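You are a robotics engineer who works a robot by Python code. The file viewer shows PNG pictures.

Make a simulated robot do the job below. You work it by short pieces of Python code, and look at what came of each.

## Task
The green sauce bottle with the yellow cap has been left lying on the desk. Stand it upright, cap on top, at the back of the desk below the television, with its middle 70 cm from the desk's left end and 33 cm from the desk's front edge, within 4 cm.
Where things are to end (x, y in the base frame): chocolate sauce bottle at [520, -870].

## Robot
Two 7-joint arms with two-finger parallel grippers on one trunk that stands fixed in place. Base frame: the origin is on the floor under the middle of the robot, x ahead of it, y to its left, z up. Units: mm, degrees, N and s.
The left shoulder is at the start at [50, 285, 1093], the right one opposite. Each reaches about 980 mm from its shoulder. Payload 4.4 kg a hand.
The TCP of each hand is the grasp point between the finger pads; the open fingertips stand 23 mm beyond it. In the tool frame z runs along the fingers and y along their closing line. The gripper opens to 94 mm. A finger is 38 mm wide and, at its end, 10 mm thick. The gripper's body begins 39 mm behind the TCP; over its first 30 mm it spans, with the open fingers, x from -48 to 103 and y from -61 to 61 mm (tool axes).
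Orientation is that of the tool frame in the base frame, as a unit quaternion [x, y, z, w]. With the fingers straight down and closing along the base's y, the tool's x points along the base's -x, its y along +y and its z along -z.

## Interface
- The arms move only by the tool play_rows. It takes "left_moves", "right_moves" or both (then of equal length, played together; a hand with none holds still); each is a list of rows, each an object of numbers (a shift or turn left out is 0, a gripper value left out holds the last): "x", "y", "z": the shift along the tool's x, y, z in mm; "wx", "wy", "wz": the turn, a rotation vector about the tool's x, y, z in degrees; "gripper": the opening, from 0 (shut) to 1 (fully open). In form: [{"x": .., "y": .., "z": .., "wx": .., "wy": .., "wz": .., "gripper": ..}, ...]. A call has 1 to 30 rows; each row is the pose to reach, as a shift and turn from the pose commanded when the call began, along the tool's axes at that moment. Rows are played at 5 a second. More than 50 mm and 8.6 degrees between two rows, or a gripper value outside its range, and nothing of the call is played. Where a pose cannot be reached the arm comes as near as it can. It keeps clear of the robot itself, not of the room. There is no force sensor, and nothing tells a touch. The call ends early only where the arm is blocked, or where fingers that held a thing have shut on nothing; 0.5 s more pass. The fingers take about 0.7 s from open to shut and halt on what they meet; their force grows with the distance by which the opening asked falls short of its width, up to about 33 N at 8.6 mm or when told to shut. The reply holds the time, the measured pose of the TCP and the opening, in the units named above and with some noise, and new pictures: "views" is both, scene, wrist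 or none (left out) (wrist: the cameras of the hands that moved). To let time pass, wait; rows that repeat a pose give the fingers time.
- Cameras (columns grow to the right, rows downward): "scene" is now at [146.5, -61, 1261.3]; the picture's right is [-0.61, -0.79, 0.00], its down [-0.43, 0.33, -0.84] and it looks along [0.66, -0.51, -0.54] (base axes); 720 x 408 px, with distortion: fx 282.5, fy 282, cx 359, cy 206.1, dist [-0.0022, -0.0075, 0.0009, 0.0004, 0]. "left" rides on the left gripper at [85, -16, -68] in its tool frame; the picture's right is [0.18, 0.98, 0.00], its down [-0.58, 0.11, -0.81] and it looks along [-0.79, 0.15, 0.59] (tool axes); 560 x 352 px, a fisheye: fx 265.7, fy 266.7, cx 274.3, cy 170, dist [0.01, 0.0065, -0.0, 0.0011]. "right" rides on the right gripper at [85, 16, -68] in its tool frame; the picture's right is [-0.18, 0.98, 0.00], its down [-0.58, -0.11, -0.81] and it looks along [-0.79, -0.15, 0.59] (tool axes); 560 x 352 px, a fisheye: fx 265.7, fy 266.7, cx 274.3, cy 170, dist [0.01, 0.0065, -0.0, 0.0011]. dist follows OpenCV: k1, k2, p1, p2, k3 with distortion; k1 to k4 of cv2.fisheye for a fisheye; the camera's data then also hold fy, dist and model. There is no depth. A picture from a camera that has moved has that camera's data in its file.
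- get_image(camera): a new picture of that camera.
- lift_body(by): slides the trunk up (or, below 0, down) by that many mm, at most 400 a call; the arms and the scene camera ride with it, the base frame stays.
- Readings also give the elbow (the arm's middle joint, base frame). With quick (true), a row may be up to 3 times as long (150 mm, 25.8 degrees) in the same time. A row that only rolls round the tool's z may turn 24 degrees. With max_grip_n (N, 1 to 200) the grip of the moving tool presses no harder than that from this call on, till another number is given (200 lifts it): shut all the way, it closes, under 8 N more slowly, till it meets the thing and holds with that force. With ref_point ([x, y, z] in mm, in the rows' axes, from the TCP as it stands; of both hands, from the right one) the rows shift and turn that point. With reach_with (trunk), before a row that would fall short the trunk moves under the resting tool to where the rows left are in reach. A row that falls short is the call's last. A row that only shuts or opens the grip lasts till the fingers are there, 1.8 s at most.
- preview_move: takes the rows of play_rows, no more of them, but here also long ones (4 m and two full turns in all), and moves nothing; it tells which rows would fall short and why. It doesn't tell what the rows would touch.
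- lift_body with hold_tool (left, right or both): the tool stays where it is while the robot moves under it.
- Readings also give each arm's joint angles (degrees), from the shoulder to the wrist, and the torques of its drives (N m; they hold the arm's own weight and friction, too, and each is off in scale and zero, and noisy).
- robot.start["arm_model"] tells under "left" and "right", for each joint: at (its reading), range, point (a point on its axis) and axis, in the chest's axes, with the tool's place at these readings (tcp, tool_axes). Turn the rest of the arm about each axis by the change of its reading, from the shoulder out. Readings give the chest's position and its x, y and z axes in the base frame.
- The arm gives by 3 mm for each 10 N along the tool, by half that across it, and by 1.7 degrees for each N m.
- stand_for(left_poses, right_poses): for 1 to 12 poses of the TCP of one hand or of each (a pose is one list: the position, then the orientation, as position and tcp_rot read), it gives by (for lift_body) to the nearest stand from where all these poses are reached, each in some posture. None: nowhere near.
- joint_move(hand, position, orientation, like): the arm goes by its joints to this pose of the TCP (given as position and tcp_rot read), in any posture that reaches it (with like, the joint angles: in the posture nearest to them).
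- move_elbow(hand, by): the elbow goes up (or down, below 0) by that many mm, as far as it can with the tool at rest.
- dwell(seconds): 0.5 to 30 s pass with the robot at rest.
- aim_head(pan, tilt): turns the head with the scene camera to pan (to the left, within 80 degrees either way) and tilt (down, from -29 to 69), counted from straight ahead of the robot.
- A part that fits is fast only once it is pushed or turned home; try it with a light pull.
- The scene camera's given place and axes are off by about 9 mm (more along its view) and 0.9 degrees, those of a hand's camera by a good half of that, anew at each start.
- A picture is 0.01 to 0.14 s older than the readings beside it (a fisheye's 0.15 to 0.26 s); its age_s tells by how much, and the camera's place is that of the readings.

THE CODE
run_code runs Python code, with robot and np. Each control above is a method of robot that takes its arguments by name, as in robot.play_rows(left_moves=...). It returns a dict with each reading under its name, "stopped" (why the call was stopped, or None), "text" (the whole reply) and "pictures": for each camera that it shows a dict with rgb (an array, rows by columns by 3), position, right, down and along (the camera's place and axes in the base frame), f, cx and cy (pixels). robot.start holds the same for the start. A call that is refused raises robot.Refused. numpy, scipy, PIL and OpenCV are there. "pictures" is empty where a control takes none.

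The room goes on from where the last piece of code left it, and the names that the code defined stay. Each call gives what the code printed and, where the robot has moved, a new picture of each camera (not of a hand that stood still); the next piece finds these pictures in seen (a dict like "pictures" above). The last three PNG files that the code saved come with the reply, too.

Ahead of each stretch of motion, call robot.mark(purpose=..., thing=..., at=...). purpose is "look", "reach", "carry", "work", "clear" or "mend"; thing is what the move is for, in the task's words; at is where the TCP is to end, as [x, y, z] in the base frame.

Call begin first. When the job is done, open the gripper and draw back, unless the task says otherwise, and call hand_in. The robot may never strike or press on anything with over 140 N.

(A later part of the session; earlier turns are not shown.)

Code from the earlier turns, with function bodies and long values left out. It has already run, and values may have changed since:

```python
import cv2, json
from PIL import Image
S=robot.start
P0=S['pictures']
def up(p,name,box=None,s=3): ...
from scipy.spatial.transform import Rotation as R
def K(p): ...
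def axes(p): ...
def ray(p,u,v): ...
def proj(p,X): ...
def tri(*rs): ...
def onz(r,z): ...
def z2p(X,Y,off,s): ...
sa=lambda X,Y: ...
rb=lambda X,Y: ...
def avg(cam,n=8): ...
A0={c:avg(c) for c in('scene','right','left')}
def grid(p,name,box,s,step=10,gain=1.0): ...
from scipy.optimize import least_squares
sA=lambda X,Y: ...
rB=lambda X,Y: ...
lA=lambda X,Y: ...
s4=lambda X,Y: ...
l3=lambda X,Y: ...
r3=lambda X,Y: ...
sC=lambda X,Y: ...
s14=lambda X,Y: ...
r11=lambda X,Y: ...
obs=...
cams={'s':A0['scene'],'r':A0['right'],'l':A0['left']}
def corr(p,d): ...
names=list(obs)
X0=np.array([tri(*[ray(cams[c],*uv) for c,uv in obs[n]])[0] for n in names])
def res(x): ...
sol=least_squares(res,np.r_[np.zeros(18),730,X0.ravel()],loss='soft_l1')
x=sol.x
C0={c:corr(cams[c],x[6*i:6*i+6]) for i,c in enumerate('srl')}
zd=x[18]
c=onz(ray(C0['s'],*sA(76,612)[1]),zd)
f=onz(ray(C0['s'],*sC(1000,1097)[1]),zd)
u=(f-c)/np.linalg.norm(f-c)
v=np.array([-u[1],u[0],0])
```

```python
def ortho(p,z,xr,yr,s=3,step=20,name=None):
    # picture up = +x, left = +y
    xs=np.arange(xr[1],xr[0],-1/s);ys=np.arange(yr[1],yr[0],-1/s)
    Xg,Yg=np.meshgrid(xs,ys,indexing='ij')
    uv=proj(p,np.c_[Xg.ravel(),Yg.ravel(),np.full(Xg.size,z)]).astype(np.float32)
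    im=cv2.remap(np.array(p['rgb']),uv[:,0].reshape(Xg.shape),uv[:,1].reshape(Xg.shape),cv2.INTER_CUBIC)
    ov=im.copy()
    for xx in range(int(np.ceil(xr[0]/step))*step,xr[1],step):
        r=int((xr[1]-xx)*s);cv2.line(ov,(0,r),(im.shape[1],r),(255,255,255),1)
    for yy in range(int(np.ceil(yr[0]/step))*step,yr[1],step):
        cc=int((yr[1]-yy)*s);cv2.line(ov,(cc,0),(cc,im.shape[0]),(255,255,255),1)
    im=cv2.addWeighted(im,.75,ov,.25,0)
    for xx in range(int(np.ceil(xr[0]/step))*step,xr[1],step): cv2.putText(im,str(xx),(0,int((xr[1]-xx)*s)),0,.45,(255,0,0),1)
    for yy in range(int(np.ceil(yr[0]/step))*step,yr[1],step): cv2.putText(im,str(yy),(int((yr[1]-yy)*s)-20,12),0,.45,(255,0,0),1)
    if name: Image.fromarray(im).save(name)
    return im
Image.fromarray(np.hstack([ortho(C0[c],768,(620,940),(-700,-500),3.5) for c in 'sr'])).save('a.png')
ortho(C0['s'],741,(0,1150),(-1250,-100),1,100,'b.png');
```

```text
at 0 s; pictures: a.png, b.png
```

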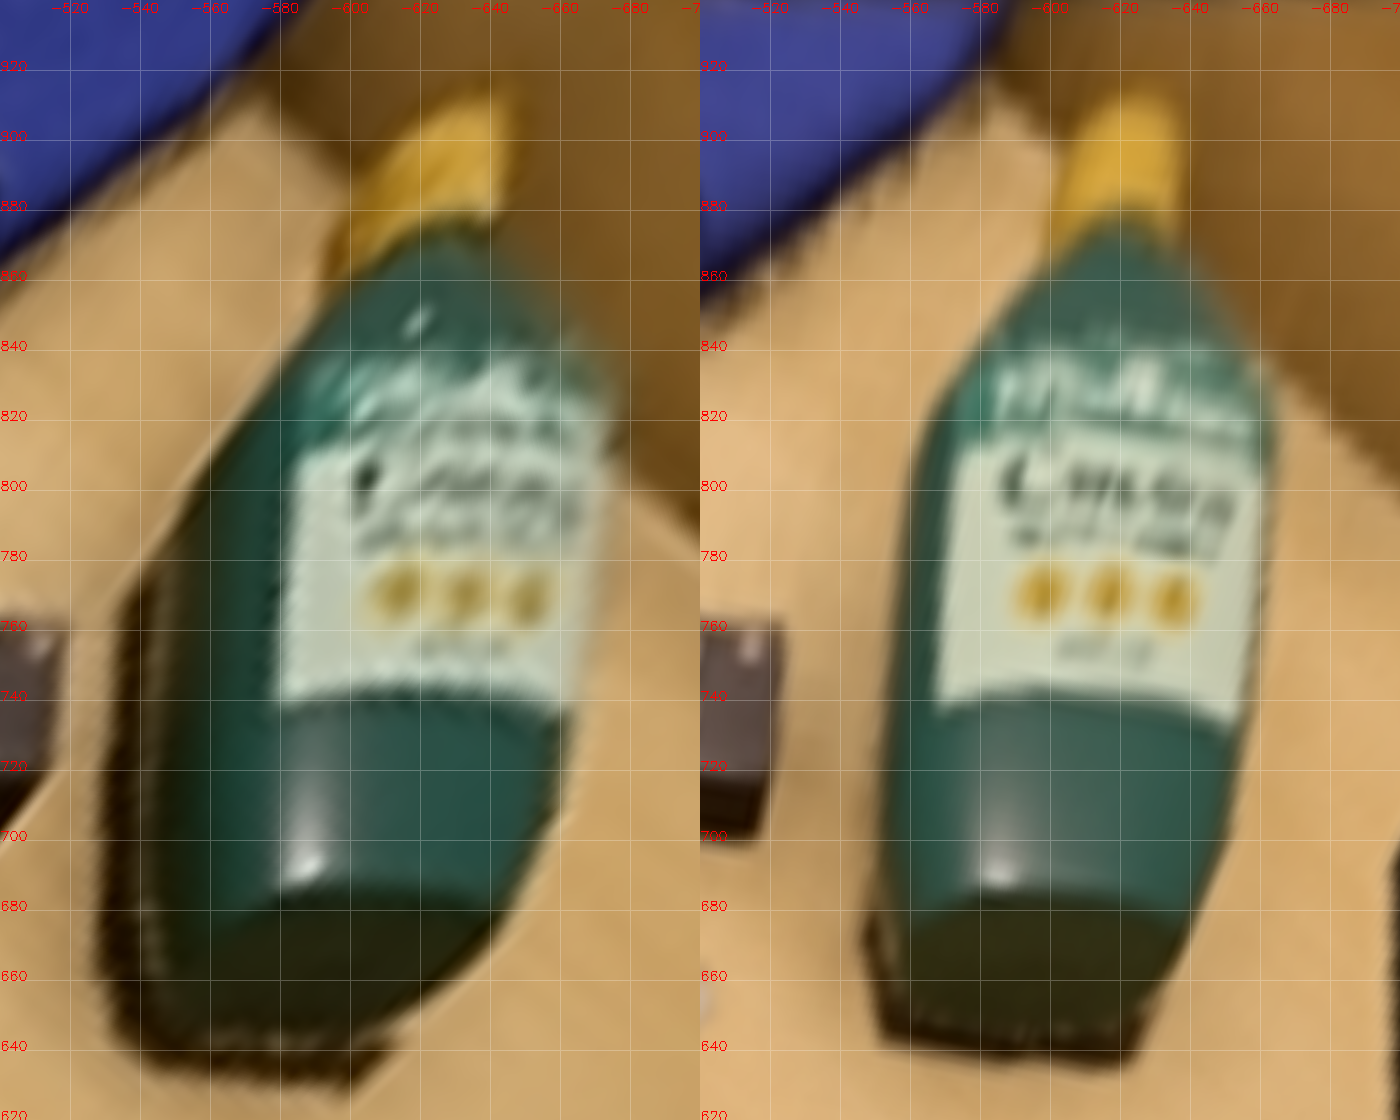

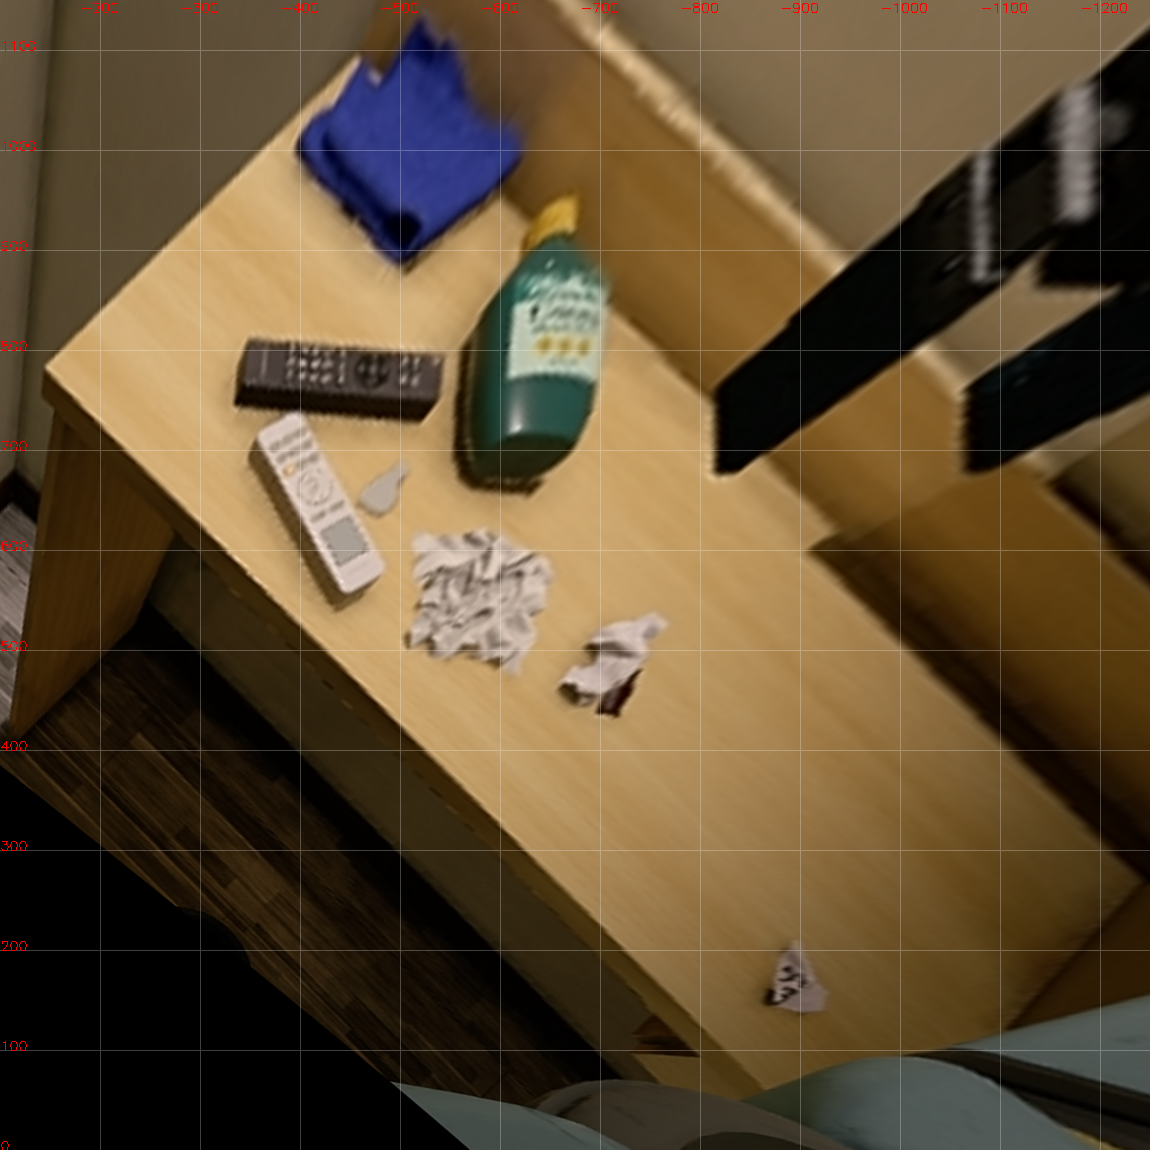

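```python
def boxlines(x,y,z):
    L=[]
    for a in x:
        for b in y: L.append(([a,b,z[0]],[a,b,z[1]]))
        for c_ in z: L.append(([a,y[0],c_],[a,y[1],c_]))
    for b in y:
        for c_ in z: L.append(([x[0],b,c_],[x[1],b,c_]))
    return L
def overlay(p,polys,box,s,name,gain=1.6):
    im=np.array(p['rgb'])[box[1]:box[3],box[0]:box[2]]
    im=(255*(im/255.)**(1/gain)).astype(np.uint8)
    im=cv2.resize(im,None,fx=s,fy=s,interpolation=cv2.INTER_CUBIC)
    for pts,col in polys:
        uv=(proj(p,pts)-box[:2]+.5)*s-.5
        cv2.polylines(im,[np.round(uv*16).astype(np.int32)],False,col,1,cv2.LINE_AA,4)
    Image.fromarray(im).save(name)
def toolpolys(pos,Rm,boxes):
    out=[]
    for b,col in boxes:
        for a,c_ in boxlines(*b): out.append((np.linspace(a,c_,8)@Rm.T+pos,col))
    return out
bx=[(((-19,19),(47,57),(-25,23)),(255,0,0)),(((-19,19),(-57,-47),(-25,23)),(255,0,0)),(((-48,30),(-50,50),(-69,-39)),(255,255,0))]
Rr=R.from_quat(S['right_tcp_rot']).as_matrix();pr=np.array(S['right_position'])
overlay(C0['scene'],toolpolys(pr,Rr,bx),(390,70,540,210),7,'a.png',2)
overlay(C0['scene'] if 0 else C0['s'],toolpolys(np.array(S['left_position']),Rr,bx),(50,130,210,270),7,'b.png',2)
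```

```text
Traceback (most recent call last):
  File "code7", line 25, in <module>
    overlay(C0['scene'],toolpolys(pr,Rr,bx),(390,70,540,210),7,'a.png',2)
            ~~^^^^^^^^^
KeyError: 'scene'
at 0 s; pictures: none, as the robot has not moved
```

```python
overlay(C0['s'],toolpolys(pr,Rr,bx),(390,70,540,210),7,'a.png',2)
overlay(C0['s'],toolpolys(np.array(S['left_position']),Rr,bx),(50,130,210,270),7,'b.png',2)
overlay(C0['r'],toolpolys(np.array(S['left_position']),Rr,bx)+toolpolys(pr,Rr,bx[:2]),(0,0,560,352),3,'c.png',2)
```

```text
at 0 s; pictures: a.png, b.png, c.png
```

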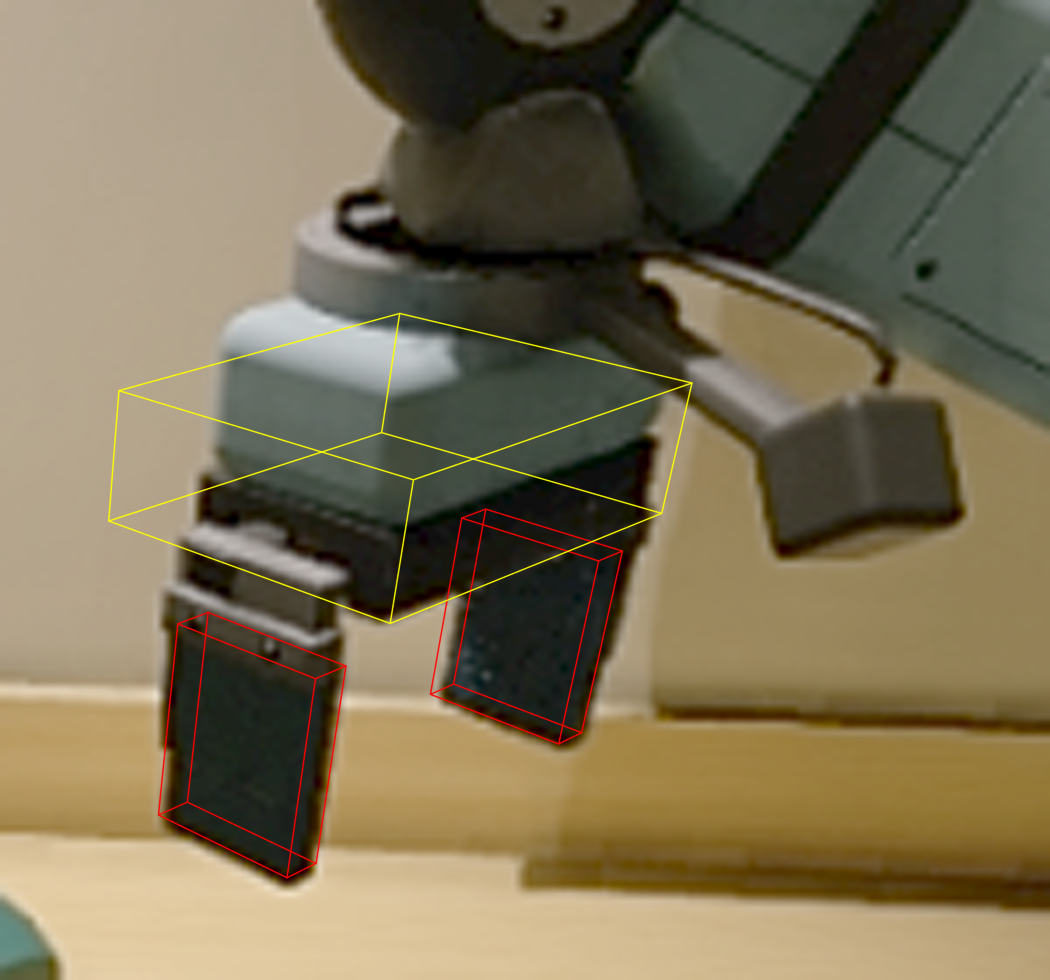

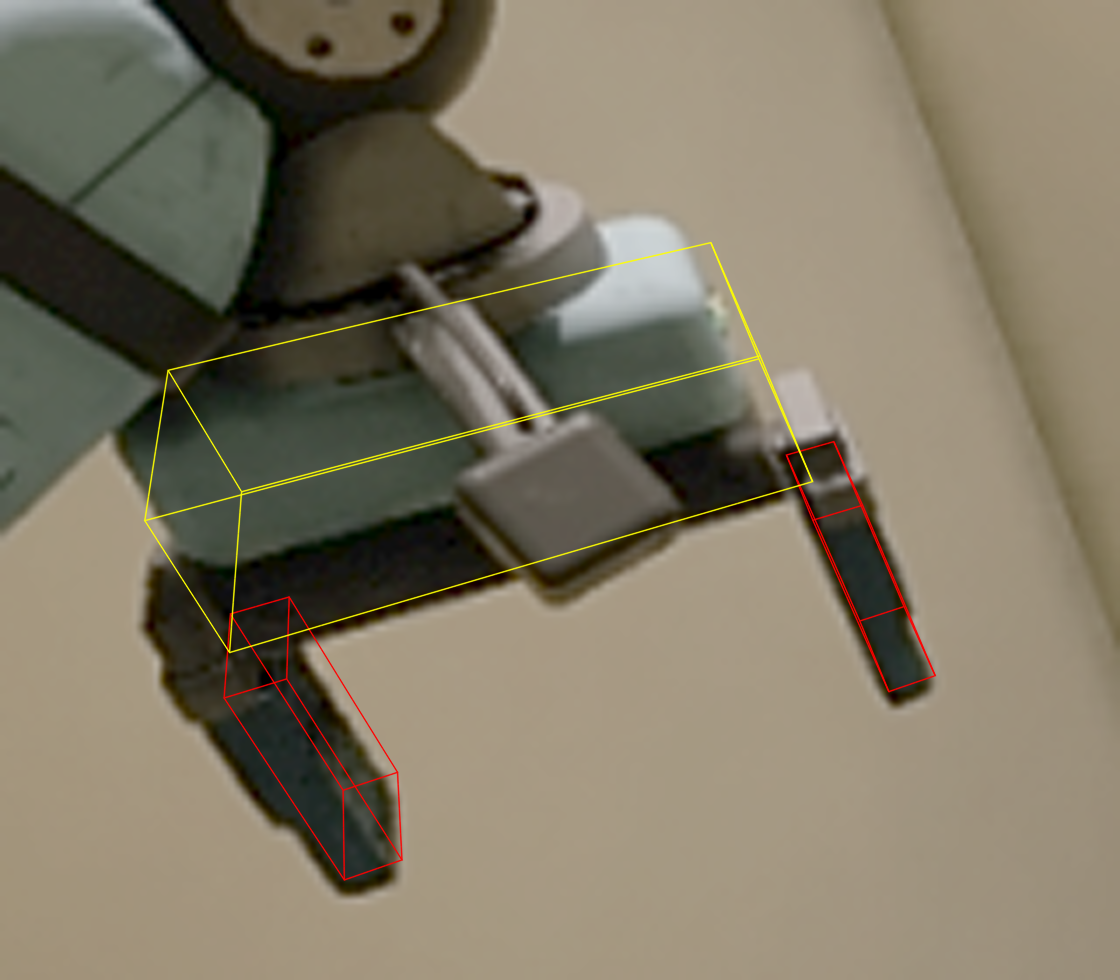

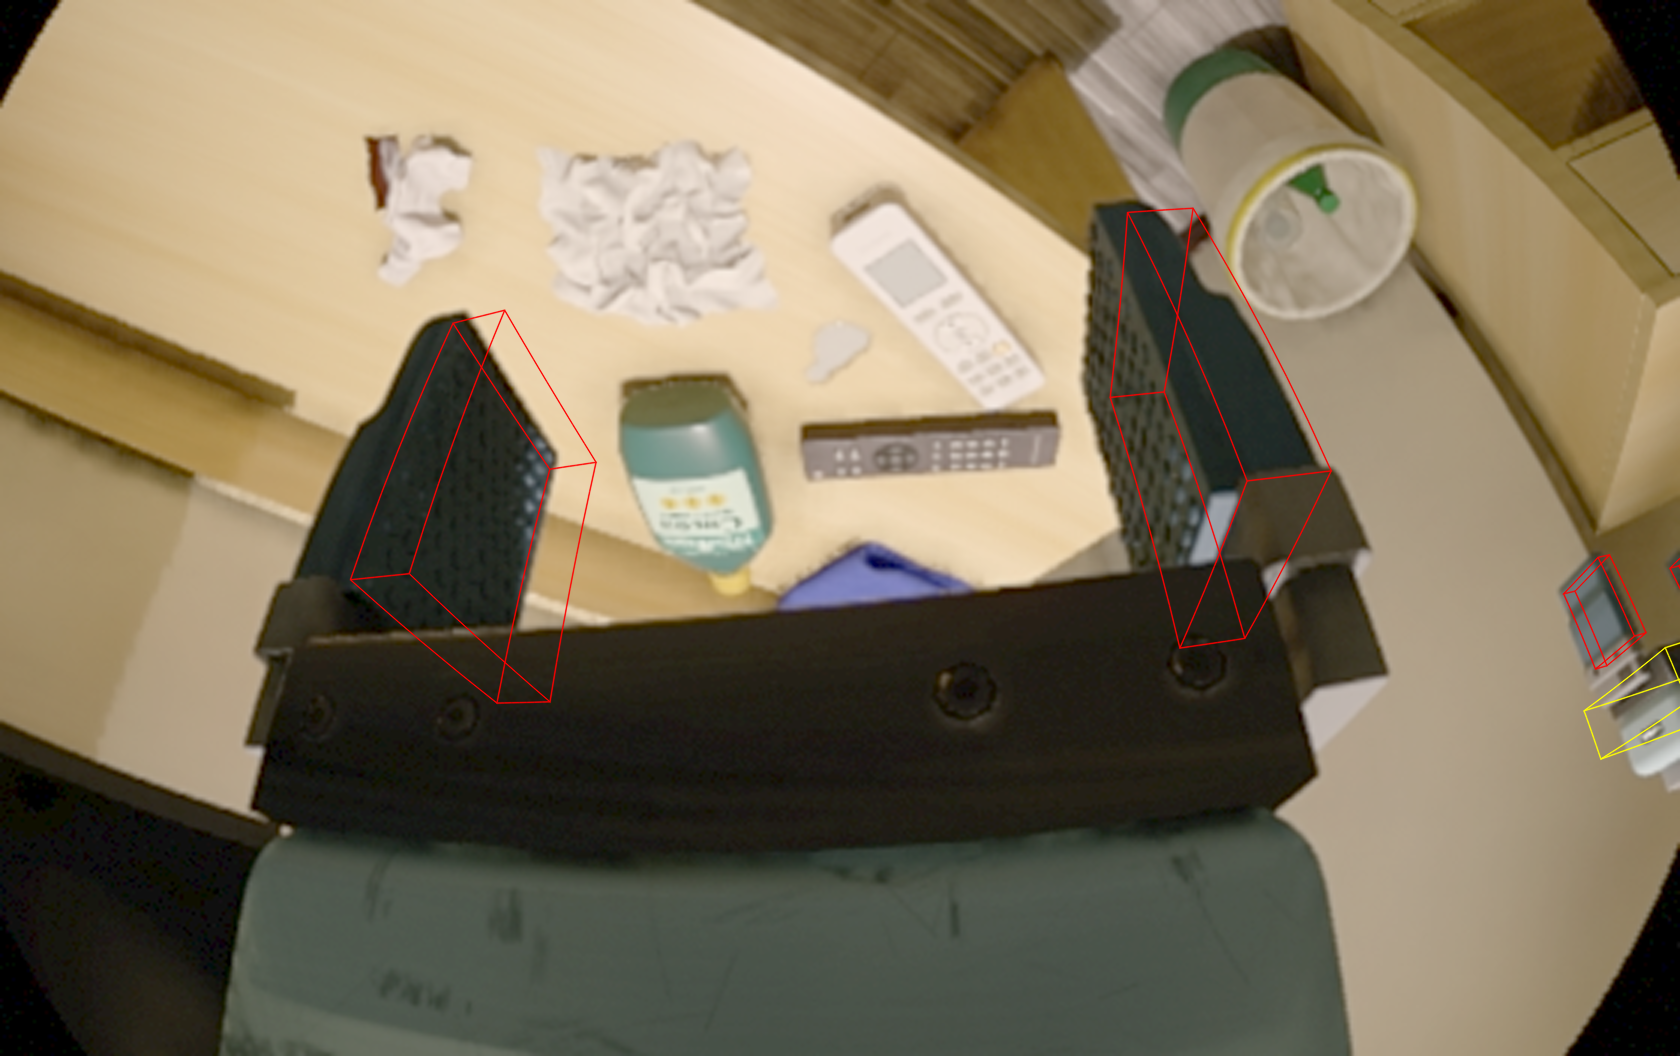

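```python
pl=np.array(S['left_position'])
s7a=lambda X,Y:('s',z2p(X,Y,(390,70),7)); s7b=lambda X,Y:('s',z2p(X,Y,(50,130),7))
Rl=R.from_quat(S['left_tcp_rot']).as_matrix()
tipsR=[((19,-47,23),r3(466,312)),((-19,-47,23),r3(557,455)),((19,47,23),r3(1093,204)),((-19,47,23),r3(1082,385))]
known=[(pr+Rr@t,o,2.0) for t,o in tipsR]
known+=[(pl+Rl@t,o,2.0) for t,o in [((19,-47,23),l3(512,271)),((-19,-47,23),l3(531,428)),((19,47,23),l3(1113,356)),((-19,47,23),l3(1031,490))]]
known+=[(pr+Rr@t,o,.8) for t,o in [((19,56,23),s7a(290,886)),((-19,56,23),s7a(166,826)),((19,47,23),s7a(316,868)),((19,-47,23),s7a(562,748))]]
known+=[(pl+Rl@t,o,.8) for t,o in [((19,56,23),s7b(348,896)),((19,47,23),s7b(394,880)),((19,-47,23),s7b(894,706)),((19,-56,23),s7b(932,688))]]
obs['rem1']=obs['rem1'][1:]
def res2(x):
    cs={c:corr(cams[c],x[6*i:6*i+6]) for i,c in enumerate('srl')}
    return np.r_[res(x),np.concatenate([(proj(cs[o[0]],X)[0]-o[1])/sg for X,o,sg in known])]
sol=least_squares(res2,x,loss='soft_l1',f_scale=2);x=sol.x
print(np.round(x[:18].reshape(3,6),2).tolist(),x[18],sol.cost, np.sqrt(np.linalg.inv(sol.jac.T@sol.jac)[18,18]))
C0={c:corr(cams[c],x[6*i:6*i+6]) for i,c in enumerate('srl')};D={c:x[6*i:6*i+6] for i,c in enumerate('srl')};zd=x[18]
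PT=dict(zip(names,x[19:].reshape(-1,3)))
for n in('dot1','dot2','dot3','corner','backc','board','sock','sock3','shadow'):print(n,PT[n])
print([proj(C0[o[0]],X)[0]-o[1] for X,o,sg in known])
# bottle fit: convex hull of sections
def ring(s,a,b,n=2.5,N=48):
    t=np.linspace(0,2*np.pi,N+1);return np.c_[np.full(N+1,s),a*np.sign(np.cos(t))*abs(np.cos(t))**(2/n),b*np.sign(np.sin(t))*abs(np.sin(t))**(2/n)]
def shape(q):
    a0,b0,s1,a,b,s2,s3,rn,L,rc0,rc1,n=q
    return [ring(0,a0,b0,n),ring(s1,a,b,n),ring(s2,a,b,n),ring(s3,rn,rn,2)],[ring(s3,rc0,rc0,2),ring(L,rc1,rc1,2)]
def hulld(p,pts,uvs):
    h=cv2.convexHull(proj(p,pts).astype(np.float32)*20)
    return [cv2.pointPolygonTest(h,(float(u*20),float(v*20)),True)/20 for u,v in uvs]
silb={'r':[r11(*a)[1] for a in [(183,330),(182,430),(205,500),(228,565),(265,665),(305,755),(345,805),(430,850),(500,884),(680,835),(720,780),(745,725),(742,670),(715,560),(690,450),(662,365),(615,290),(570,225),(500,195),(400,195),(300,215),(215,260)]],
's':[s14(*a)[1] for a in [(252,320),(254,400),(275,450),(350,520),(450,598),(540,660),(620,700),(700,708),(780,680),(850,635),(888,560),(878,510),(830,445),(760,380),(660,305),(570,238),(480,226),(380,215)]]}
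silc={'r':[r11(*a)[1] for a in [(515,905),(540,950),(590,972),(640,955),(658,920),(655,885)]],'s':[s14(*a)[1] for a in [(235,285),(212,258),(203,215),(225,178),(265,158),(300,172),(330,198)]]}
basee={'r':[r11(*a)[1] for a in [(200,345),(300,360),(400,353),(500,336),(570,305)]],'s':[s14(*a)[1] for a in [(625,650),(670,582),(750,540),(830,517)]]}
def bpose(z): return np.array([z[0],z[1],zd+z[3+4]]),R.from_euler('z',z[2],degrees=True).as_matrix()
def resb(z):
    o,M=bpose(z);B,Cp=shape(z[3:]);r=[]
    for c in 'rs':
        r+=hulld(C0[c],np.vstack(B)@M.T+o,silb[c])+hulld(C0[c],np.vstack(Cp)@M.T+o,silc[c])+hulld(C0[c],B[0]@M.T+o,basee[c])
    return np.r_[np.array(r)/.4,(z-z0)/np.r_[[30,30,10],np.full(11,15),1]]
z0=np.array([663,-594,-6,40,22,35,48,27,150,200,17,232,17,16,2.5])
sb=least_squares(resb,z0,diff_step=1e-3);zb=sb.x;print(zb,sb.cost)
o,M=bpose(zb);B,Cp=shape(zb[3:]);pol=[(r@M.T+o,(255,0,0)) for r in B+Cp]
overlay(C0['s'],pol,(335,170,415,235),12,'a.png',1.3);overlay(C0['r'],pol,(190,110,280,210),9,'b.png',1.3)
```

```text
[[5.47, -3.65, 0.07, 0.52, 0.29, 1.15], [6.78, 3.27, 1.8, 0.08, -0.12, 0.07], [0.56, -1.66, -3.53, -0.29, 0.28, 0.26]] 748.4589410421793 24.83107431799456 2.8982913568817623
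dot1 [ 733.3 -578.2  799.9]
dot2 [ 729.1 -593.9  802.7]
dot3 [ 727.5 -610.9  802.3]
corner [ 779.1 -144.   748.3]
backc [1083.9 -451.6  748.6]
board [1091.8 -458.   829.8]
sock [1002.  -540.9  874. ]
sock3 [1123.3 -425.5  873.8]
shadow [ 597.9 -895.3  748.5]
[array([ 0.9, -1.7]), array([2.7, 1.1]), array([-0.7, -1. ]), array([-0.4,  2. ]), array([ 0.2, -1.1]), array([0.8, 2.9]), array([ 0.7, -1.7]), array([-0.5,  0.5]), array([ 0.5, -0.2]), array([-0.3, -0.7]), array([0.5, 0.5]), array([0.2, 0.2]), array([ 0.1, -0.3]), array([ 1. , -0.6]), array([-0.8, -0.1]), array([-0.3,  0.4])]
[ 660.3 -587.2   -6.2   36.9   19.9   41.7   47.9   26.8  139.8  206.8
    9.   220.7   17.    15.3    2.6] 19.315685450243368
at 0 s; pictures: a.png, b.png
```

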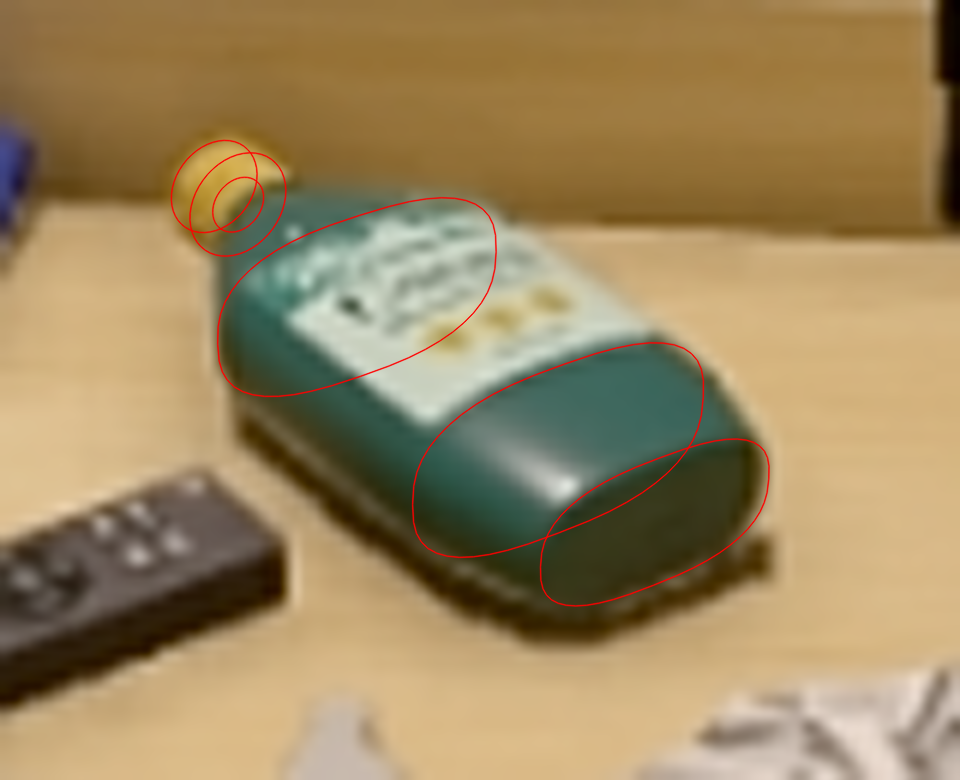

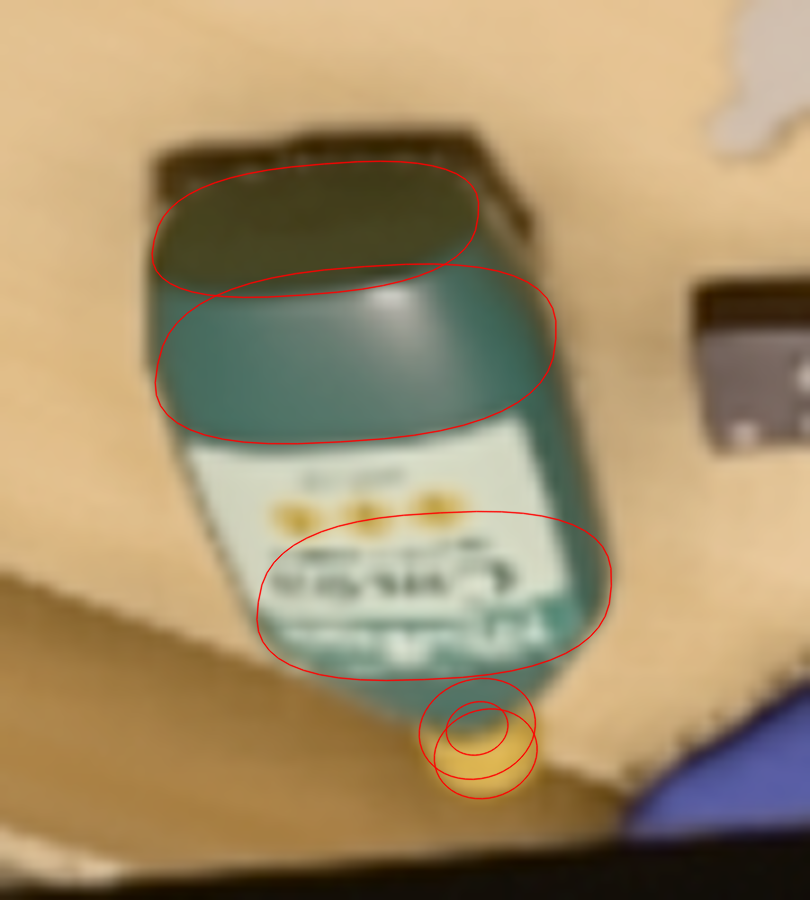

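```python
RY=lambda o: ray(C0[o[0]],*o[1])
cab,e=tri(RY(l3(1232,72)),RY(r3(1648,292)));print('cabinet corner',cab,e)
print([onz(RY(l3(*a)),cab[2]) for a in[(1215,450),(1600,72),(1270,568)]])
c=PT['corner'];f=onz(RY(sC(1000,1097)),zd);u=(f-c);u[2]=0;u/=np.linalg.norm(u);v=np.array([-u[1],u[0],0]);DC=c.copy();DU=u.copy();DV=v.copy()
uvz=lambda X:np.array([(X-DC)@DU,(X-DC)@DV,X[2]])
print('goal',DC+700*DU+330*DV,[ (n,uvz(PT[n])) for n in('backc','board','sock','sock3','shadow')])
def onv(r,vv):
    o,d=r;return o+d*(vv-(o-DC)@DV)/(d@DV)
for vv in(350,380,410,440): print(vv,'tv bottom',uvz(onv(RY(sC(900,358)),vv)),'tv left',uvz(onv(RY(sC(252,10)),vv)))
AM=S['arm_model']['right']
def fk(q,cz):
    Rm=np.eye(3);t=np.zeros(3);pts=[]
    for i in range(7):
        p=np.array(AM['point'][i]);a=np.array(AM['axis'][i]);a/=np.linalg.norm(a)
        pts.append(Rm@p+t+[0,0,cz])
        Ri=R.from_rotvec(a*np.radians(q[i]-AM['at'][i])).as_matrix()
        t=Rm@(p-Ri@p)+t;Rm=Rm@Ri
    return Rm@AM['tcp']+t+[0,0,cz],Rm@np.array(AM['tool_axes']).T,pts
def ori(yaw,tilt):
    # camera on the far/upper side; tilt 0 = fingers down, 90 = fingers along yaw
    t=np.radians(tilt);z=np.array([np.sin(t),0,-np.cos(t)]);xx=np.array([np.cos(t),0,np.sin(t)])
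    return R.from_euler('z',yaw,degrees=True).as_matrix()@np.c_[xx,np.cross(z,xx),z]
lo,hi=np.array(AM['range']).T
def ik(p,M,cz,q0,w=0.02):
    def r(q):
        a,b,_=fk(q,cz);return np.r_[a-p,5*np.degrees(R.from_matrix(b.T@M).as_rotvec()),w*(q-q0)]
    s=least_squares(r,np.clip(q0,lo+.1,hi-.1),bounds=(lo,hi));return s.x,np.linalg.norm(s.fun[:6])
G=np.array([866,-610,783.])
for t in(15,20,25,30,35,40):
    print(t,robot.stand_for(right_poses=[list(G)+list(R.from_matrix(ori(-6,t)).as_quat())])['text'])
    for cz in(925,980,1040):
        for q0 in([80,35,-30,30,-70,60,0],[80,35,-30,30,110,-60,160],[80,35,-30,30,110,-60,-160]):
            q,e=ik(G,ori(-6,t),cz,np.array(q0,float))
            if e<1: print('   ',cz,q,fk(q,cz)[2][3])
```

```text
cabinet corner [629.2 158.9 780.1] [1.4, 1.4]
[array([850. , 278.7, 780.1]), array([540.7, 350.6, 780.1]), array([969.7, 417.6, 780.1])]
goal [ 513.7 -871.   748.3] [('backc', array([ -0.2, 433.1, 748.6])), ('board', array([ -1.3, 443.1, 829.8])), ('sock', array([120.8, 438.9, 874. ])), ('sock3', array([-46.6, 442.2, 873.8])), ('shadow', array([657.3, 406.5, 748.5]))]
350 tv bottom [1008.6  350.  1072.5] tv left [ 551.3  350.  1272.6]
380 tv bottom [1030.2  380.  1065.7] tv left [ 556.7  380.  1272.9]
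410 tv bottom [1051.8  410.  1059. ] tv left [ 562.2  410.  1273.2]
440 tv bottom [1073.3  440.  1052.2] tv left [ 567.7  440.  1273.4]
15 by: None
20 by: None
25 by: None
    925 [  85.6   32.8  -65.4   21.9 -109.    69.8   -7.1] [ 412.4 -497.3  905.3]
    925 [ 83.5  31.8 -53.6  21.8  60.6 -71.7 172. ] [ 414.5 -492.5  895.6]
    980 [  81.6   32.   -65.1   20.3 -108.2   65.5   -8.1] [ 413.  -492.3  935.2]
    980 [ 81.5  32.  -64.4  20.3  71.2 -65.6 171.9] [ 413.1 -492.2  934.7]
    1040 [  79.2   27.6  -64.6   10.9 -105.9   59.9  -13.6] [ 425.3 -463.7  976.8]
    1040 [ 79.1  27.6 -64.3  10.9  73.8 -59.9 166.4] [ 425.3 -463.6  976.7]
30 by: None
    925 [  82.5   37.1  -63.4   31.1 -110.6   66.    -2.8] [ 394.1 -524.   889. ]
    925 [ 75.4  31.4 -28.9  31.1  40.8 -73.  172. ] [ 406.1 -495.7  850.6]
    980 [  78.5   36.4  -63.2   29.8 -110.    61.6   -3.5] [ 393.4 -519.9  919.5]
    980 [ 72.2  31.6 -32.   29.8  44.3 -67.9 172. ] [ 401.  -496.1  885.1]
    1040 [  75.    34.1  -63.2   25.1 -108.5   56.5   -6.3] [ 398.1 -505.5  956.3]
    1040 [ 71.9  32.2 -46.7  25.   57.7 -59.5 172. ] [ 399.4 -496.7  940.4]
35 by: None
    925 [  79.8   40.   -61.4   37.5 -112.4   61.8    0.2] [ 379.5 -541.5  875.6]
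    925 [ 70.6  31.3 -20.4  37.5  35.4 -71.3 172. ] [ 398.2 -497.   822. ]
    980 [  75.8   39.3  -61.3   36.2 -111.9   57.3   -0.4] [ 378.2 -537.4  906.9]
    980 [ 67.2  31.4 -22.5  36.2  38.  -66.2 172. ] [ 391.1 -497.5  856.4]
    1040 [  72.2   37.3  -61.5   32.1 -110.6   52.1   -2.7] [ 381.2 -525.4  943.6]
    1040 [ 65.5  31.9 -30.1  32.1  44.9 -58.9 172. ] [ 386.4 -498.6  905.9]
40 by: None
    925 [  77.2   42.2  -59.3   42.5 -114.5   57.4    2.6] [ 366.9 -554.3  863.3]
    925 [ 66.7  31.2 -15.5  42.5  33.2 -68.5 172. ] [ 390.2 -497.8  799.6]
    980 [  73.2   41.4  -59.3   41.  -114.1   52.8    2. ] [ 365.2 -550.1  895.2]
    980 [ 63.3  31.4 -17.5  41.   35.5 -63.3 172. ] [ 381.7 -498.5  834.5]
    1040 [  69.5   39.5  -59.6   37.2 -112.8   47.5   -0. ] [ 367.3 -539.   932.4]
    1040 [ 61.3  31.9 -23.2  37.2  40.8 -56.1 172. ] [ 375.2 -500.1  882.6]
at 0 s; pictures: scene
```

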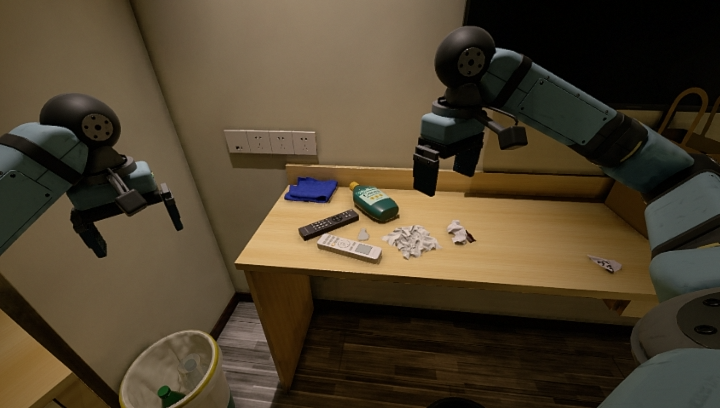

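```python
def rows_from(p0,M0,poses,grip=None):
    out=[]
    for i,(p,M) in enumerate(poses):
        d=M0.T@(np.array(p)-p0);w=np.degrees(R.from_matrix(M0.T@M).as_rotvec())
        r=dict(zip(('x','y','z','wx','wy','wz'),map(float,np.r_[d,w])))
        if grip is not None: r['gripper']=float(grip[i] if np.ndim(grip) else grip)
        out.append(r)
    return out
for t in(28,35,45,60):
    print(t,robot.stand_for(right_poses=[list(G)+list(R.from_matrix(ori(-6,t)).as_quat())])['text'],robot.preview_move(right_moves=rows_from(pr,Rr,[(G,ori(-6,t))]))['text'])
for p in([866,-610,900],[800,-600,783],[750,-600,783],[700,-600,783],[600,-600,783]):
    print(p,robot.stand_for(right_poses=[p+list(R.from_matrix(ori(-6,32)).as_quat())])['text'])
```

```text
28 by: None right hand would fall short: row 1 (row 1: joint 7 at its end (1 is at the shoulder); short by 23.0 mm and 7.0 degrees; another posture of the arm reaches the last pose; with reach_with the robot looks for a place from which the rows are in reach)
35 by: None right hand would fall short: row 1 (row 1: joint 7 at its end (1 is at the shoulder); short by 16.0 mm and 5.0 degrees; another posture of the arm reaches the last pose; with reach_with the robot looks for a place from which the rows are in reach)
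45 by: -100.0 right hand would fall short: row 1 (row 1: joint 7 at its end (1 is at the shoulder); short by 6.0 mm and 2.0 degrees; another posture of the arm reaches the last pose; with reach_with the robot looks for a place from which the rows are in reach)
60 by: -100.0 every row is in reach
[866, -610, 900] by: None
[800, -600, 783] by: -100.0
[750, -600, 783] by: -100.0
[700, -600, 783] by: -100.0
[600, -600, 783] by: 0.0
at 0 s; pictures: scene
```

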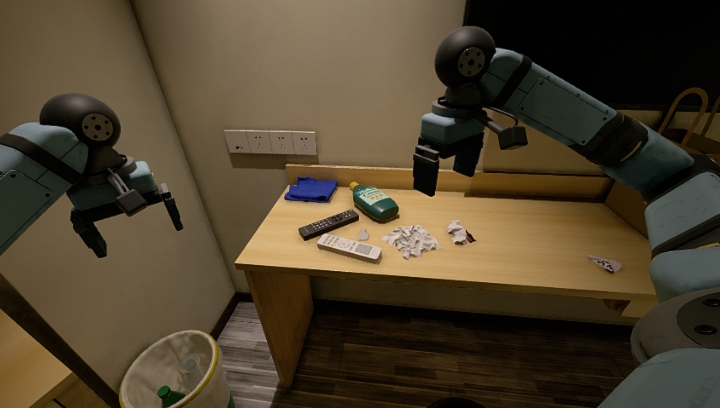

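```python
yaw0=-6.2;ax=np.array([np.cos(np.radians(yaw0)),np.sin(np.radians(yaw0)),0]);base=np.array([660.3,-587.2,zd+27]);UP=np.array([0,0,1.])
def ikE(p,M,cz,q0,ez,we=0.03):
    def r(q):
        a,b,pts=fk(q,cz);return np.r_[a-p,5*np.degrees(R.from_matrix(b.T@M).as_rotvec()),.02*(q-q0),we*(pts[3][2]-ez)]
    s=least_squares(r,np.clip(q0,lo+.1,hi-.1),bounds=(lo,hi));return s.x,np.linalg.norm(s.fun[:6])
t0=29
path=[]
for a in range(0,91,10):
    path.append((base+207*(ax*np.cos(np.radians(a))+UP*np.sin(np.radians(a)))+ax*a*.4+UP*6,ori(yaw0,t0+a)))
pe=path[-1][0]
for s in np.linspace(0,1,5)[1:]: path.append((pe+(np.array([520,-870,pe[2]])-pe)*s,ori(yaw0+(-45-yaw0)*s,t0+90)))
for q in([78.5,36.4,-63.2,29.8,-110,61.6,-3.5],[72.2,31.6,-32,29.8,44.3,-67.9,171]):
    q=np.array(q);print()
    for p,M in path:
        q,e=ikE(p,M,992,q,920);print(p,q,round(e,1),fk(q,992)[2][3])
qa=np.array(AM['at']);qb,e=ikE(np.array([830,-606,870]),ori(yaw0,t0),992,np.array([78.5,36.4,-63.2,29.8,-110,61.6,-3.5]),950);print(qb,e)
for s in np.linspace(0,1,11):
    p,M,pts=fk(qa+(qb-qa)*s,992);print(p,M[:,2],uvz(p))
```

```text
[ 866.1 -609.6  781.5] [  77.1   34.9  -58.9   27.6 -113.5   62.3   -4.7] 0.0 [ 397.8 -511.   923.2]
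[ 866.9 -609.6  817.4] [  75.4   41.3  -59.7   40.7 -114.    55.6    2.1] 0.0 [ 368.9 -549.1  919. ]
[ 861.6 -609.1  852.3] [  74.1   46.7  -60.5   50.9 -116.3   48.     8.6] 0.0 [ 341.9 -578.7  919.2]
[ 850.4 -607.9  885. ] [  72.6   51.6  -60.5   59.8 -121.2   40.1   16.2] 0.0 [ 315.1 -603.2  919.4]
[ 833.9 -606.1  914.5] [  70.7   56.1  -60.    67.7 -130.    32.4   26.3] 0.0 [ 288.1 -623.8  919.1]
[ 812.5 -603.7  940. ] [  68.    60.2  -58.8   74.8 -144.9   25.6   41.7] 0.0 [ 261.2 -640.9  917.6]
[ 787.1 -601.   960.7] [  57.9   61.6  -46.8   81.1 -164.    22.    55.3] 0.1 [ 237.5 -647.4  890.7]
[ 758.5 -597.9  976. ] [  38.2   50.3  -13.4   86.4 -164.    20.2   34.3] 0.3 [ 233.5 -604.9  790.1]
[ 727.8 -594.5  985.3] [  31.    42.1    0.2   90.7 -164.    14.    23.5] 0.3 [ 227.3 -566.9  735.3]
[ 696.1 -591.1  988.5] [  26.3   36.9    7.4   94.  -164.     5.1   18. ] 0.3 [ 215.7 -539.2  700.9]
[ 652.1 -660.8  988.5] [  22.3   35.4   17.8   95.6 -164.     7.7   12.3] 0.2 [ 196.1 -533.4  685.9]
[ 608.  -730.5  988.5] [  20.5   34.2   26.9   95.2 -164.     9.2    6.5] 0.2 [ 186.3 -528.4  677.5]
[ 564.  -800.3  988.5] [  20.6   33.5   35.1   92.8 -164.     9.5    0.4] 0.2 [ 186.1 -526.6  676. ]
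[ 520.  -870.   988.5] [  22.5   33.9   42.2   88.5 -164.     8.5   -6.3] 0.2 [ 194.  -530.1  682.2]

[ 866.1 -609.6  781.5] [ 72.8  31.4 -35.3  27.6  46.8 -66.7 172. ] 0.1 [ 402.9 -494.   899.5]
[ 866.9 -609.6  817.4] [ 65.4  31.  -16.8  40.6  34.1 -66.1 172. ] 0.1 [ 388.  -496.2  858.2]
[ 861.6 -609.1  852.3] [ 60.2  30.8  -8.7  50.9  30.7 -62.9 172. ] 0.1 [ 374.3 -497.3  829.1]
[ 850.4 -607.9  885. ] [ 55.6  30.7  -3.4  59.8  29.9 -58.4 172. ] 0.2 [ 359.8 -498.3  804.1]
[ 833.9 -606.1  914.5] [ 51.2  30.7   0.5  67.7  30.2 -52.7 172. ] 0.2 [ 343.6 -499.8  781.2]
[ 812.5 -603.7  940. ] [ 46.6  30.9   3.7  74.8  31.4 -46.  172. ] 0.2 [ 325.1 -501.9  759.5]
[ 787.1 -601.   960.7] [ 41.9  31.3   6.1  81.   33.  -38.2 172. ] 0.2 [ 303.9 -505.1  739.2]
[ 758.5 -597.9  976. ] [ 37.   31.9   8.   86.4  35.  -29.  172. ] 0.2 [ 279.6 -509.5  720.6]
[ 727.8 -594.5  985.3] [ 31.9  32.9   9.3  90.7  37.1 -18.5 172. ] 0.2 [ 252.5 -515.6  704.6]
[ 696.1 -591.1  988.5] [ 26.8  34.1   9.9  94.   39.3  -6.5 172. ] 0.3 [ 223.4 -523.4  692.2]
[ 652.1 -660.8  988.5] [ 23.5  32.5  20.1  95.5  33.3  -9.1 172. ] 0.2 [ 207.1 -516.3  678. ]
[ 608.  -730.5  988.5] [ 21.9  32.   28.6  95.2  28.  -10.2 172. ] 0.2 [ 197.1 -515.3  672.5]
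[ 564.  -800.3  988.5] [ 21.6  32.4  36.   92.8  22.9 -10.  172. ] 0.2 [ 193.2 -519.7  673.9]
[ 520.  -870.   988.5] [ 22.7  33.7  42.4  88.5  17.4  -8.6 172. ] 0.2 [ 195.4 -529.   682. ]
[  80.6   44.9  -63.2   46.7 -111.3   70.9    5. ] 0.0044873110068698666
[ 390.1 -442.3  964. ] [-0. -0. -1.] [486.3 -61.6 964. ]
[ 504.9 -466.9  976.9] [ 0.4  0.  -0.9] [422.   36.6 976.9]
[ 603.9 -509.2 1011.9] [ 0.8 -0.1 -0.6] [ 381.4  136.3 1011.9]
[ 676.  -549.9 1058.9] [ 0.9 -0.2 -0.3] [ 358.9  216.  1058.9]
[ 723.9 -570.6 1103.1] [ 1.  -0.2  0.1] [ 339.3  264.4 1103.1]
[ 758.6 -563.6 1127.9] [ 0.9 -0.1  0.3] [ 309.8  283.8 1127.9]
[ 790.4 -537.3 1119.3] [0.9 0.2 0.4] [ 268.6  287.5 1119.3]
[ 821.9 -512.1 1073.1] [0.9 0.4 0.2] [ 228.6  291.7 1073.1]
[ 845.9 -510.4  999.5] [ 0.9  0.4 -0.2] [210.3 307.4 999.5]
[ 851.3 -543.8  922.3] [ 0.7  0.3 -0.6] [230.  335.  922.3]
[ 830. -606.  870.] [ 0.5 -0.1 -0.9] [288.8 364.2 870. ]
at 0 s; pictures: none, as the robot has not moved
```

```python
cr=np.array([-0.18,0.98,0]);cd=np.array([-0.58,-0.11,-0.81]);ca=np.array([-0.79,-0.15,0.59]);cp=np.array([85,16,-68.])
CM=np.c_[cr,cd,ca]
camb=((-12,12),(-12,12),(-24,0))
pol=[(np.linspace(a,b,3)@CM.T@Rr.T+Rr@cp+pr,(255,0,0)) for a,b in boxlines(*camb)]
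pol+=toolpolys(pr,Rr,[(((-27,27),(-49,49),(-55,-39)),(255,255,0)),(((-27,27),(-47,47),(-85,-55)),(0,255,0))])
overlay(C0['s'],pol,(390,70,540,210),7,'a.png',2)
def gori(yaw,tilt,roll):
    a=np.array([np.cos(np.radians(yaw)),np.sin(np.radians(yaw)),0])
    return R.from_rotvec(-a*np.radians(roll)).as_matrix()@ori(yaw,tilt)
lo0=lo.copy()
def best7(p,M,cz):
    out=[]
    l=lo.copy();l[6]=-200
    for j3 in(-40,-60,-80,-100):
        def r(q):
            a,b,_=fk(q,cz);return np.r_[a-p,5*np.degrees(R.from_matrix(b.T@M).as_rotvec()),q[2]-j3]
        s=least_squares(r,[77,38,j3,35,67,-58,-175],bounds=(l,hi));out.append(s.x[6] if s.cost<1 else np.nan)
    return np.array(out)
for cz in(950,1000,1040):
  for t,ro,yw in[(32,10,-6),(35,10,-6),(35,15,-6),(35,12,-9),(38,12,-8),(40,15,-6)]:
    M=gori(yw,t,ro);upv=gori(yw,0,ro)[:,2]*-1
    p=base+200*ax+14*upv
    print(cz,t,ro,yw,p,best7(p,M,cz))
```

```text
950 32 10 -6 [ 859.4 -606.4  789.2] [-181.9 -177.4 -174.3 -172.7]
950 35 10 -6 [ 859.4 -606.4  789.2] [-180.8 -175.9 -172.6 -170.7]
950 35 15 -6 [ 859.5 -605.2  789. ] [-180.5 -175.  -171.  -168.3]
950 35 12 -9 [ 859.6 -605.9  789.2] [-177.3 -172.  -168.2 -165.8]
950 38 12 -8 [ 859.5 -605.9  789.2] [-177.3 -171.8 -167.7 -164.9]
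950 40 15 -6 [ 859.5 -605.2  789. ] [-178.9 -172.9 -168.3 -165. ]
1000 32 10 -6 [ 859.4 -606.4  789.2] [-181.7 -177.2 -174.  -172.4]
1000 35 10 -6 [ 859.4 -606.4  789.2] [-180.6 -175.7 -172.2 -170.2]
1000 35 15 -6 [ 859.5 -605.2  789. ] [-179.9 -174.3 -170.1 -167.3]
1000 35 12 -9 [ 859.6 -605.9  789.2] [-176.8 -171.4 -167.5 -164.9]
1000 38 12 -8 [ 859.5 -605.9  789.2] [-176.8 -171.1 -166.8 -163.8]
1000 40 15 -6 [ 859.5 -605.2  789. ] [-178.3 -172.  -167.2 -163.5]
1040 32 10 -6 [ 859.4 -606.4  789.2] [-182.  -177.6 -174.5 -172.9]
1040 35 10 -6 [ 859.4 -606.4  789.2] [-180.9 -176.  -172.5 -170.5]
1040 35 15 -6 [ 859.5 -605.2  789. ] [-179.8 -174.2 -169.9 -167. ]
1040 35 12 -9 [ 859.6 -605.9  789.2] [-176.7 -171.4 -167.4 -164.8]
1040 38 12 -8 [ 859.5 -605.9  789.2] [-176.8 -171.  -166.6 -163.5]
1040 40 15 -6 [ 859.5 -605.2  789. ] [-178.1 -171.7 -166.7 -162.8]
at 0 s; pictures: a.png
```

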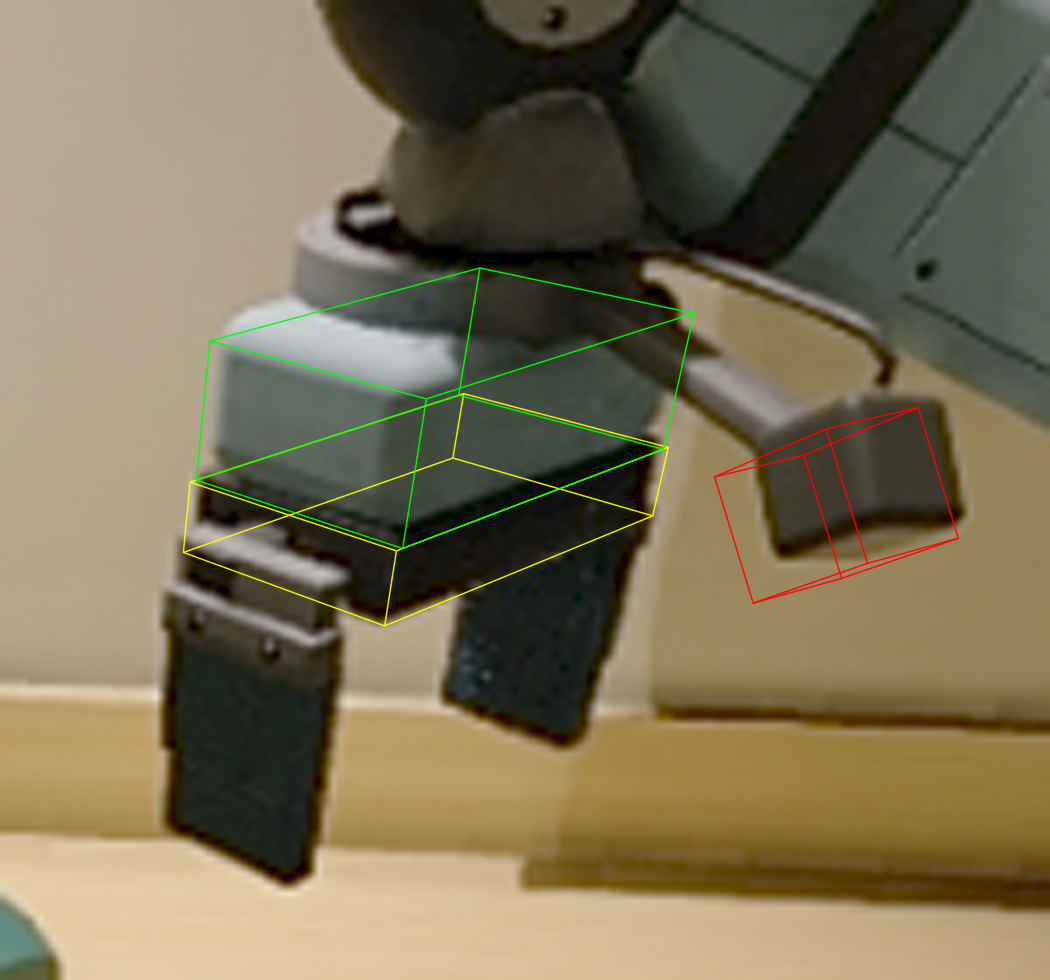

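```python
from scipy.spatial.transform import Slerp
def show(r):
    print('stopped',r['stopped'],'t',r['clock'],{k:r[k] for k in r if k.startswith('right_')},r['chest position'])
    if 'short' in r['text']: print(r['text'])
PG=np.array([825,-597,865.]);MG=gori(-9,35,12)
robot.mark(purpose='reach',thing='green sauce bottle',at=[860,-606,789])
r=robot.lift_body(by=-100);show(r)
cur=(np.array(r['right_position']),R.from_quat(r['right_tcp_rot']).as_matrix())
def ease(n,k=.25):
    t=(np.arange(n)+.5)/n;w=np.minimum(1,np.minimum(t,1-t)/k+.15);return np.cumsum(w)/w.sum()
def seg(a,b,n,k=.25):
    sl=Slerp([0,1],R.from_matrix([a[1],b[1]]))
    return [(a[0]+(b[0]-a[0])*s,sl(min(s,1)).as_matrix()) for s in ease(n,k)]
app=[]
for s in ease(26,.15):
    sp=1-(1-s)**1.4
    p=cur[0]+(PG-cur[0])*sp;p[2]=cur[0][2]+(PG[2]-cur[0][2])*s
    app.append((p,gori(-9,35*s,12*s)@R.from_euler('z',171*(1-s),degrees=True).as_matrix()))
print(np.round(app[0][1],2).tolist())
print(max(np.degrees(R.from_matrix(a[1].T@b[1]).magnitude()) for a,b in zip([cur]+app,app)))
print(robot.preview_move(right_moves=rows_from(*cur,app+[(np.array([860,-606,789.]),MG)]))['text'])
import itertools
campts=np.array([CM@np.array(k)+cp for k in itertools.product((-13,13),(-13,13),(-28,0))])
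for p,M in app[3::4]+[app[-1],(np.array([860,-606,789.]),MG)]: print(p,max(uvz(M@k+p)[1] for k in campts).round())
```

```text
stopped None t 1.8 {'right_position': [389.1, -441.6, 967.0], 'right_tcp_rot': [0.0, 1.0, -0.001, 0.0], 'right_finger_gap': 93.9, 'right_joint angles': [53.0, 78.8, -26.6, 127.7, 101.6, -115.3, 47.7], 'right_joint torques': [11.23, 12.0, 8.19, -1.55, 0.09, -0.04, -0.03], 'right_elbow': [132.9, -694.4, 948.6]} [-0.5, -1.0, 994.3]
code14:17: RuntimeWarning: invalid value encountered in scalar power
  sp=1-(1-s)**1.4
[[-1.0, -0.04, 0.01], [-0.04, 1.0, -0.0], [-0.01, -0.0, -1.0]]
7.800507065550697
Traceback (most recent call last):
  File "code14", line 22, in <module>
    print(robot.preview_move(right_moves=rows_from(*cur,app+[(np.array([860,-606,789.]),MG)]))['text'])
          ~~~~~~~~~~~~~~~~~~^^^^^^^^^^^^^^^^^^^^^^^^^^^^^^^^^^^^^^^^^^^^^^^^^^^^^^^^^^^^^^^^^^
Refused: NaN is not a number from -1500 to 1500
at 2 s; pictures: scene, right, left
```

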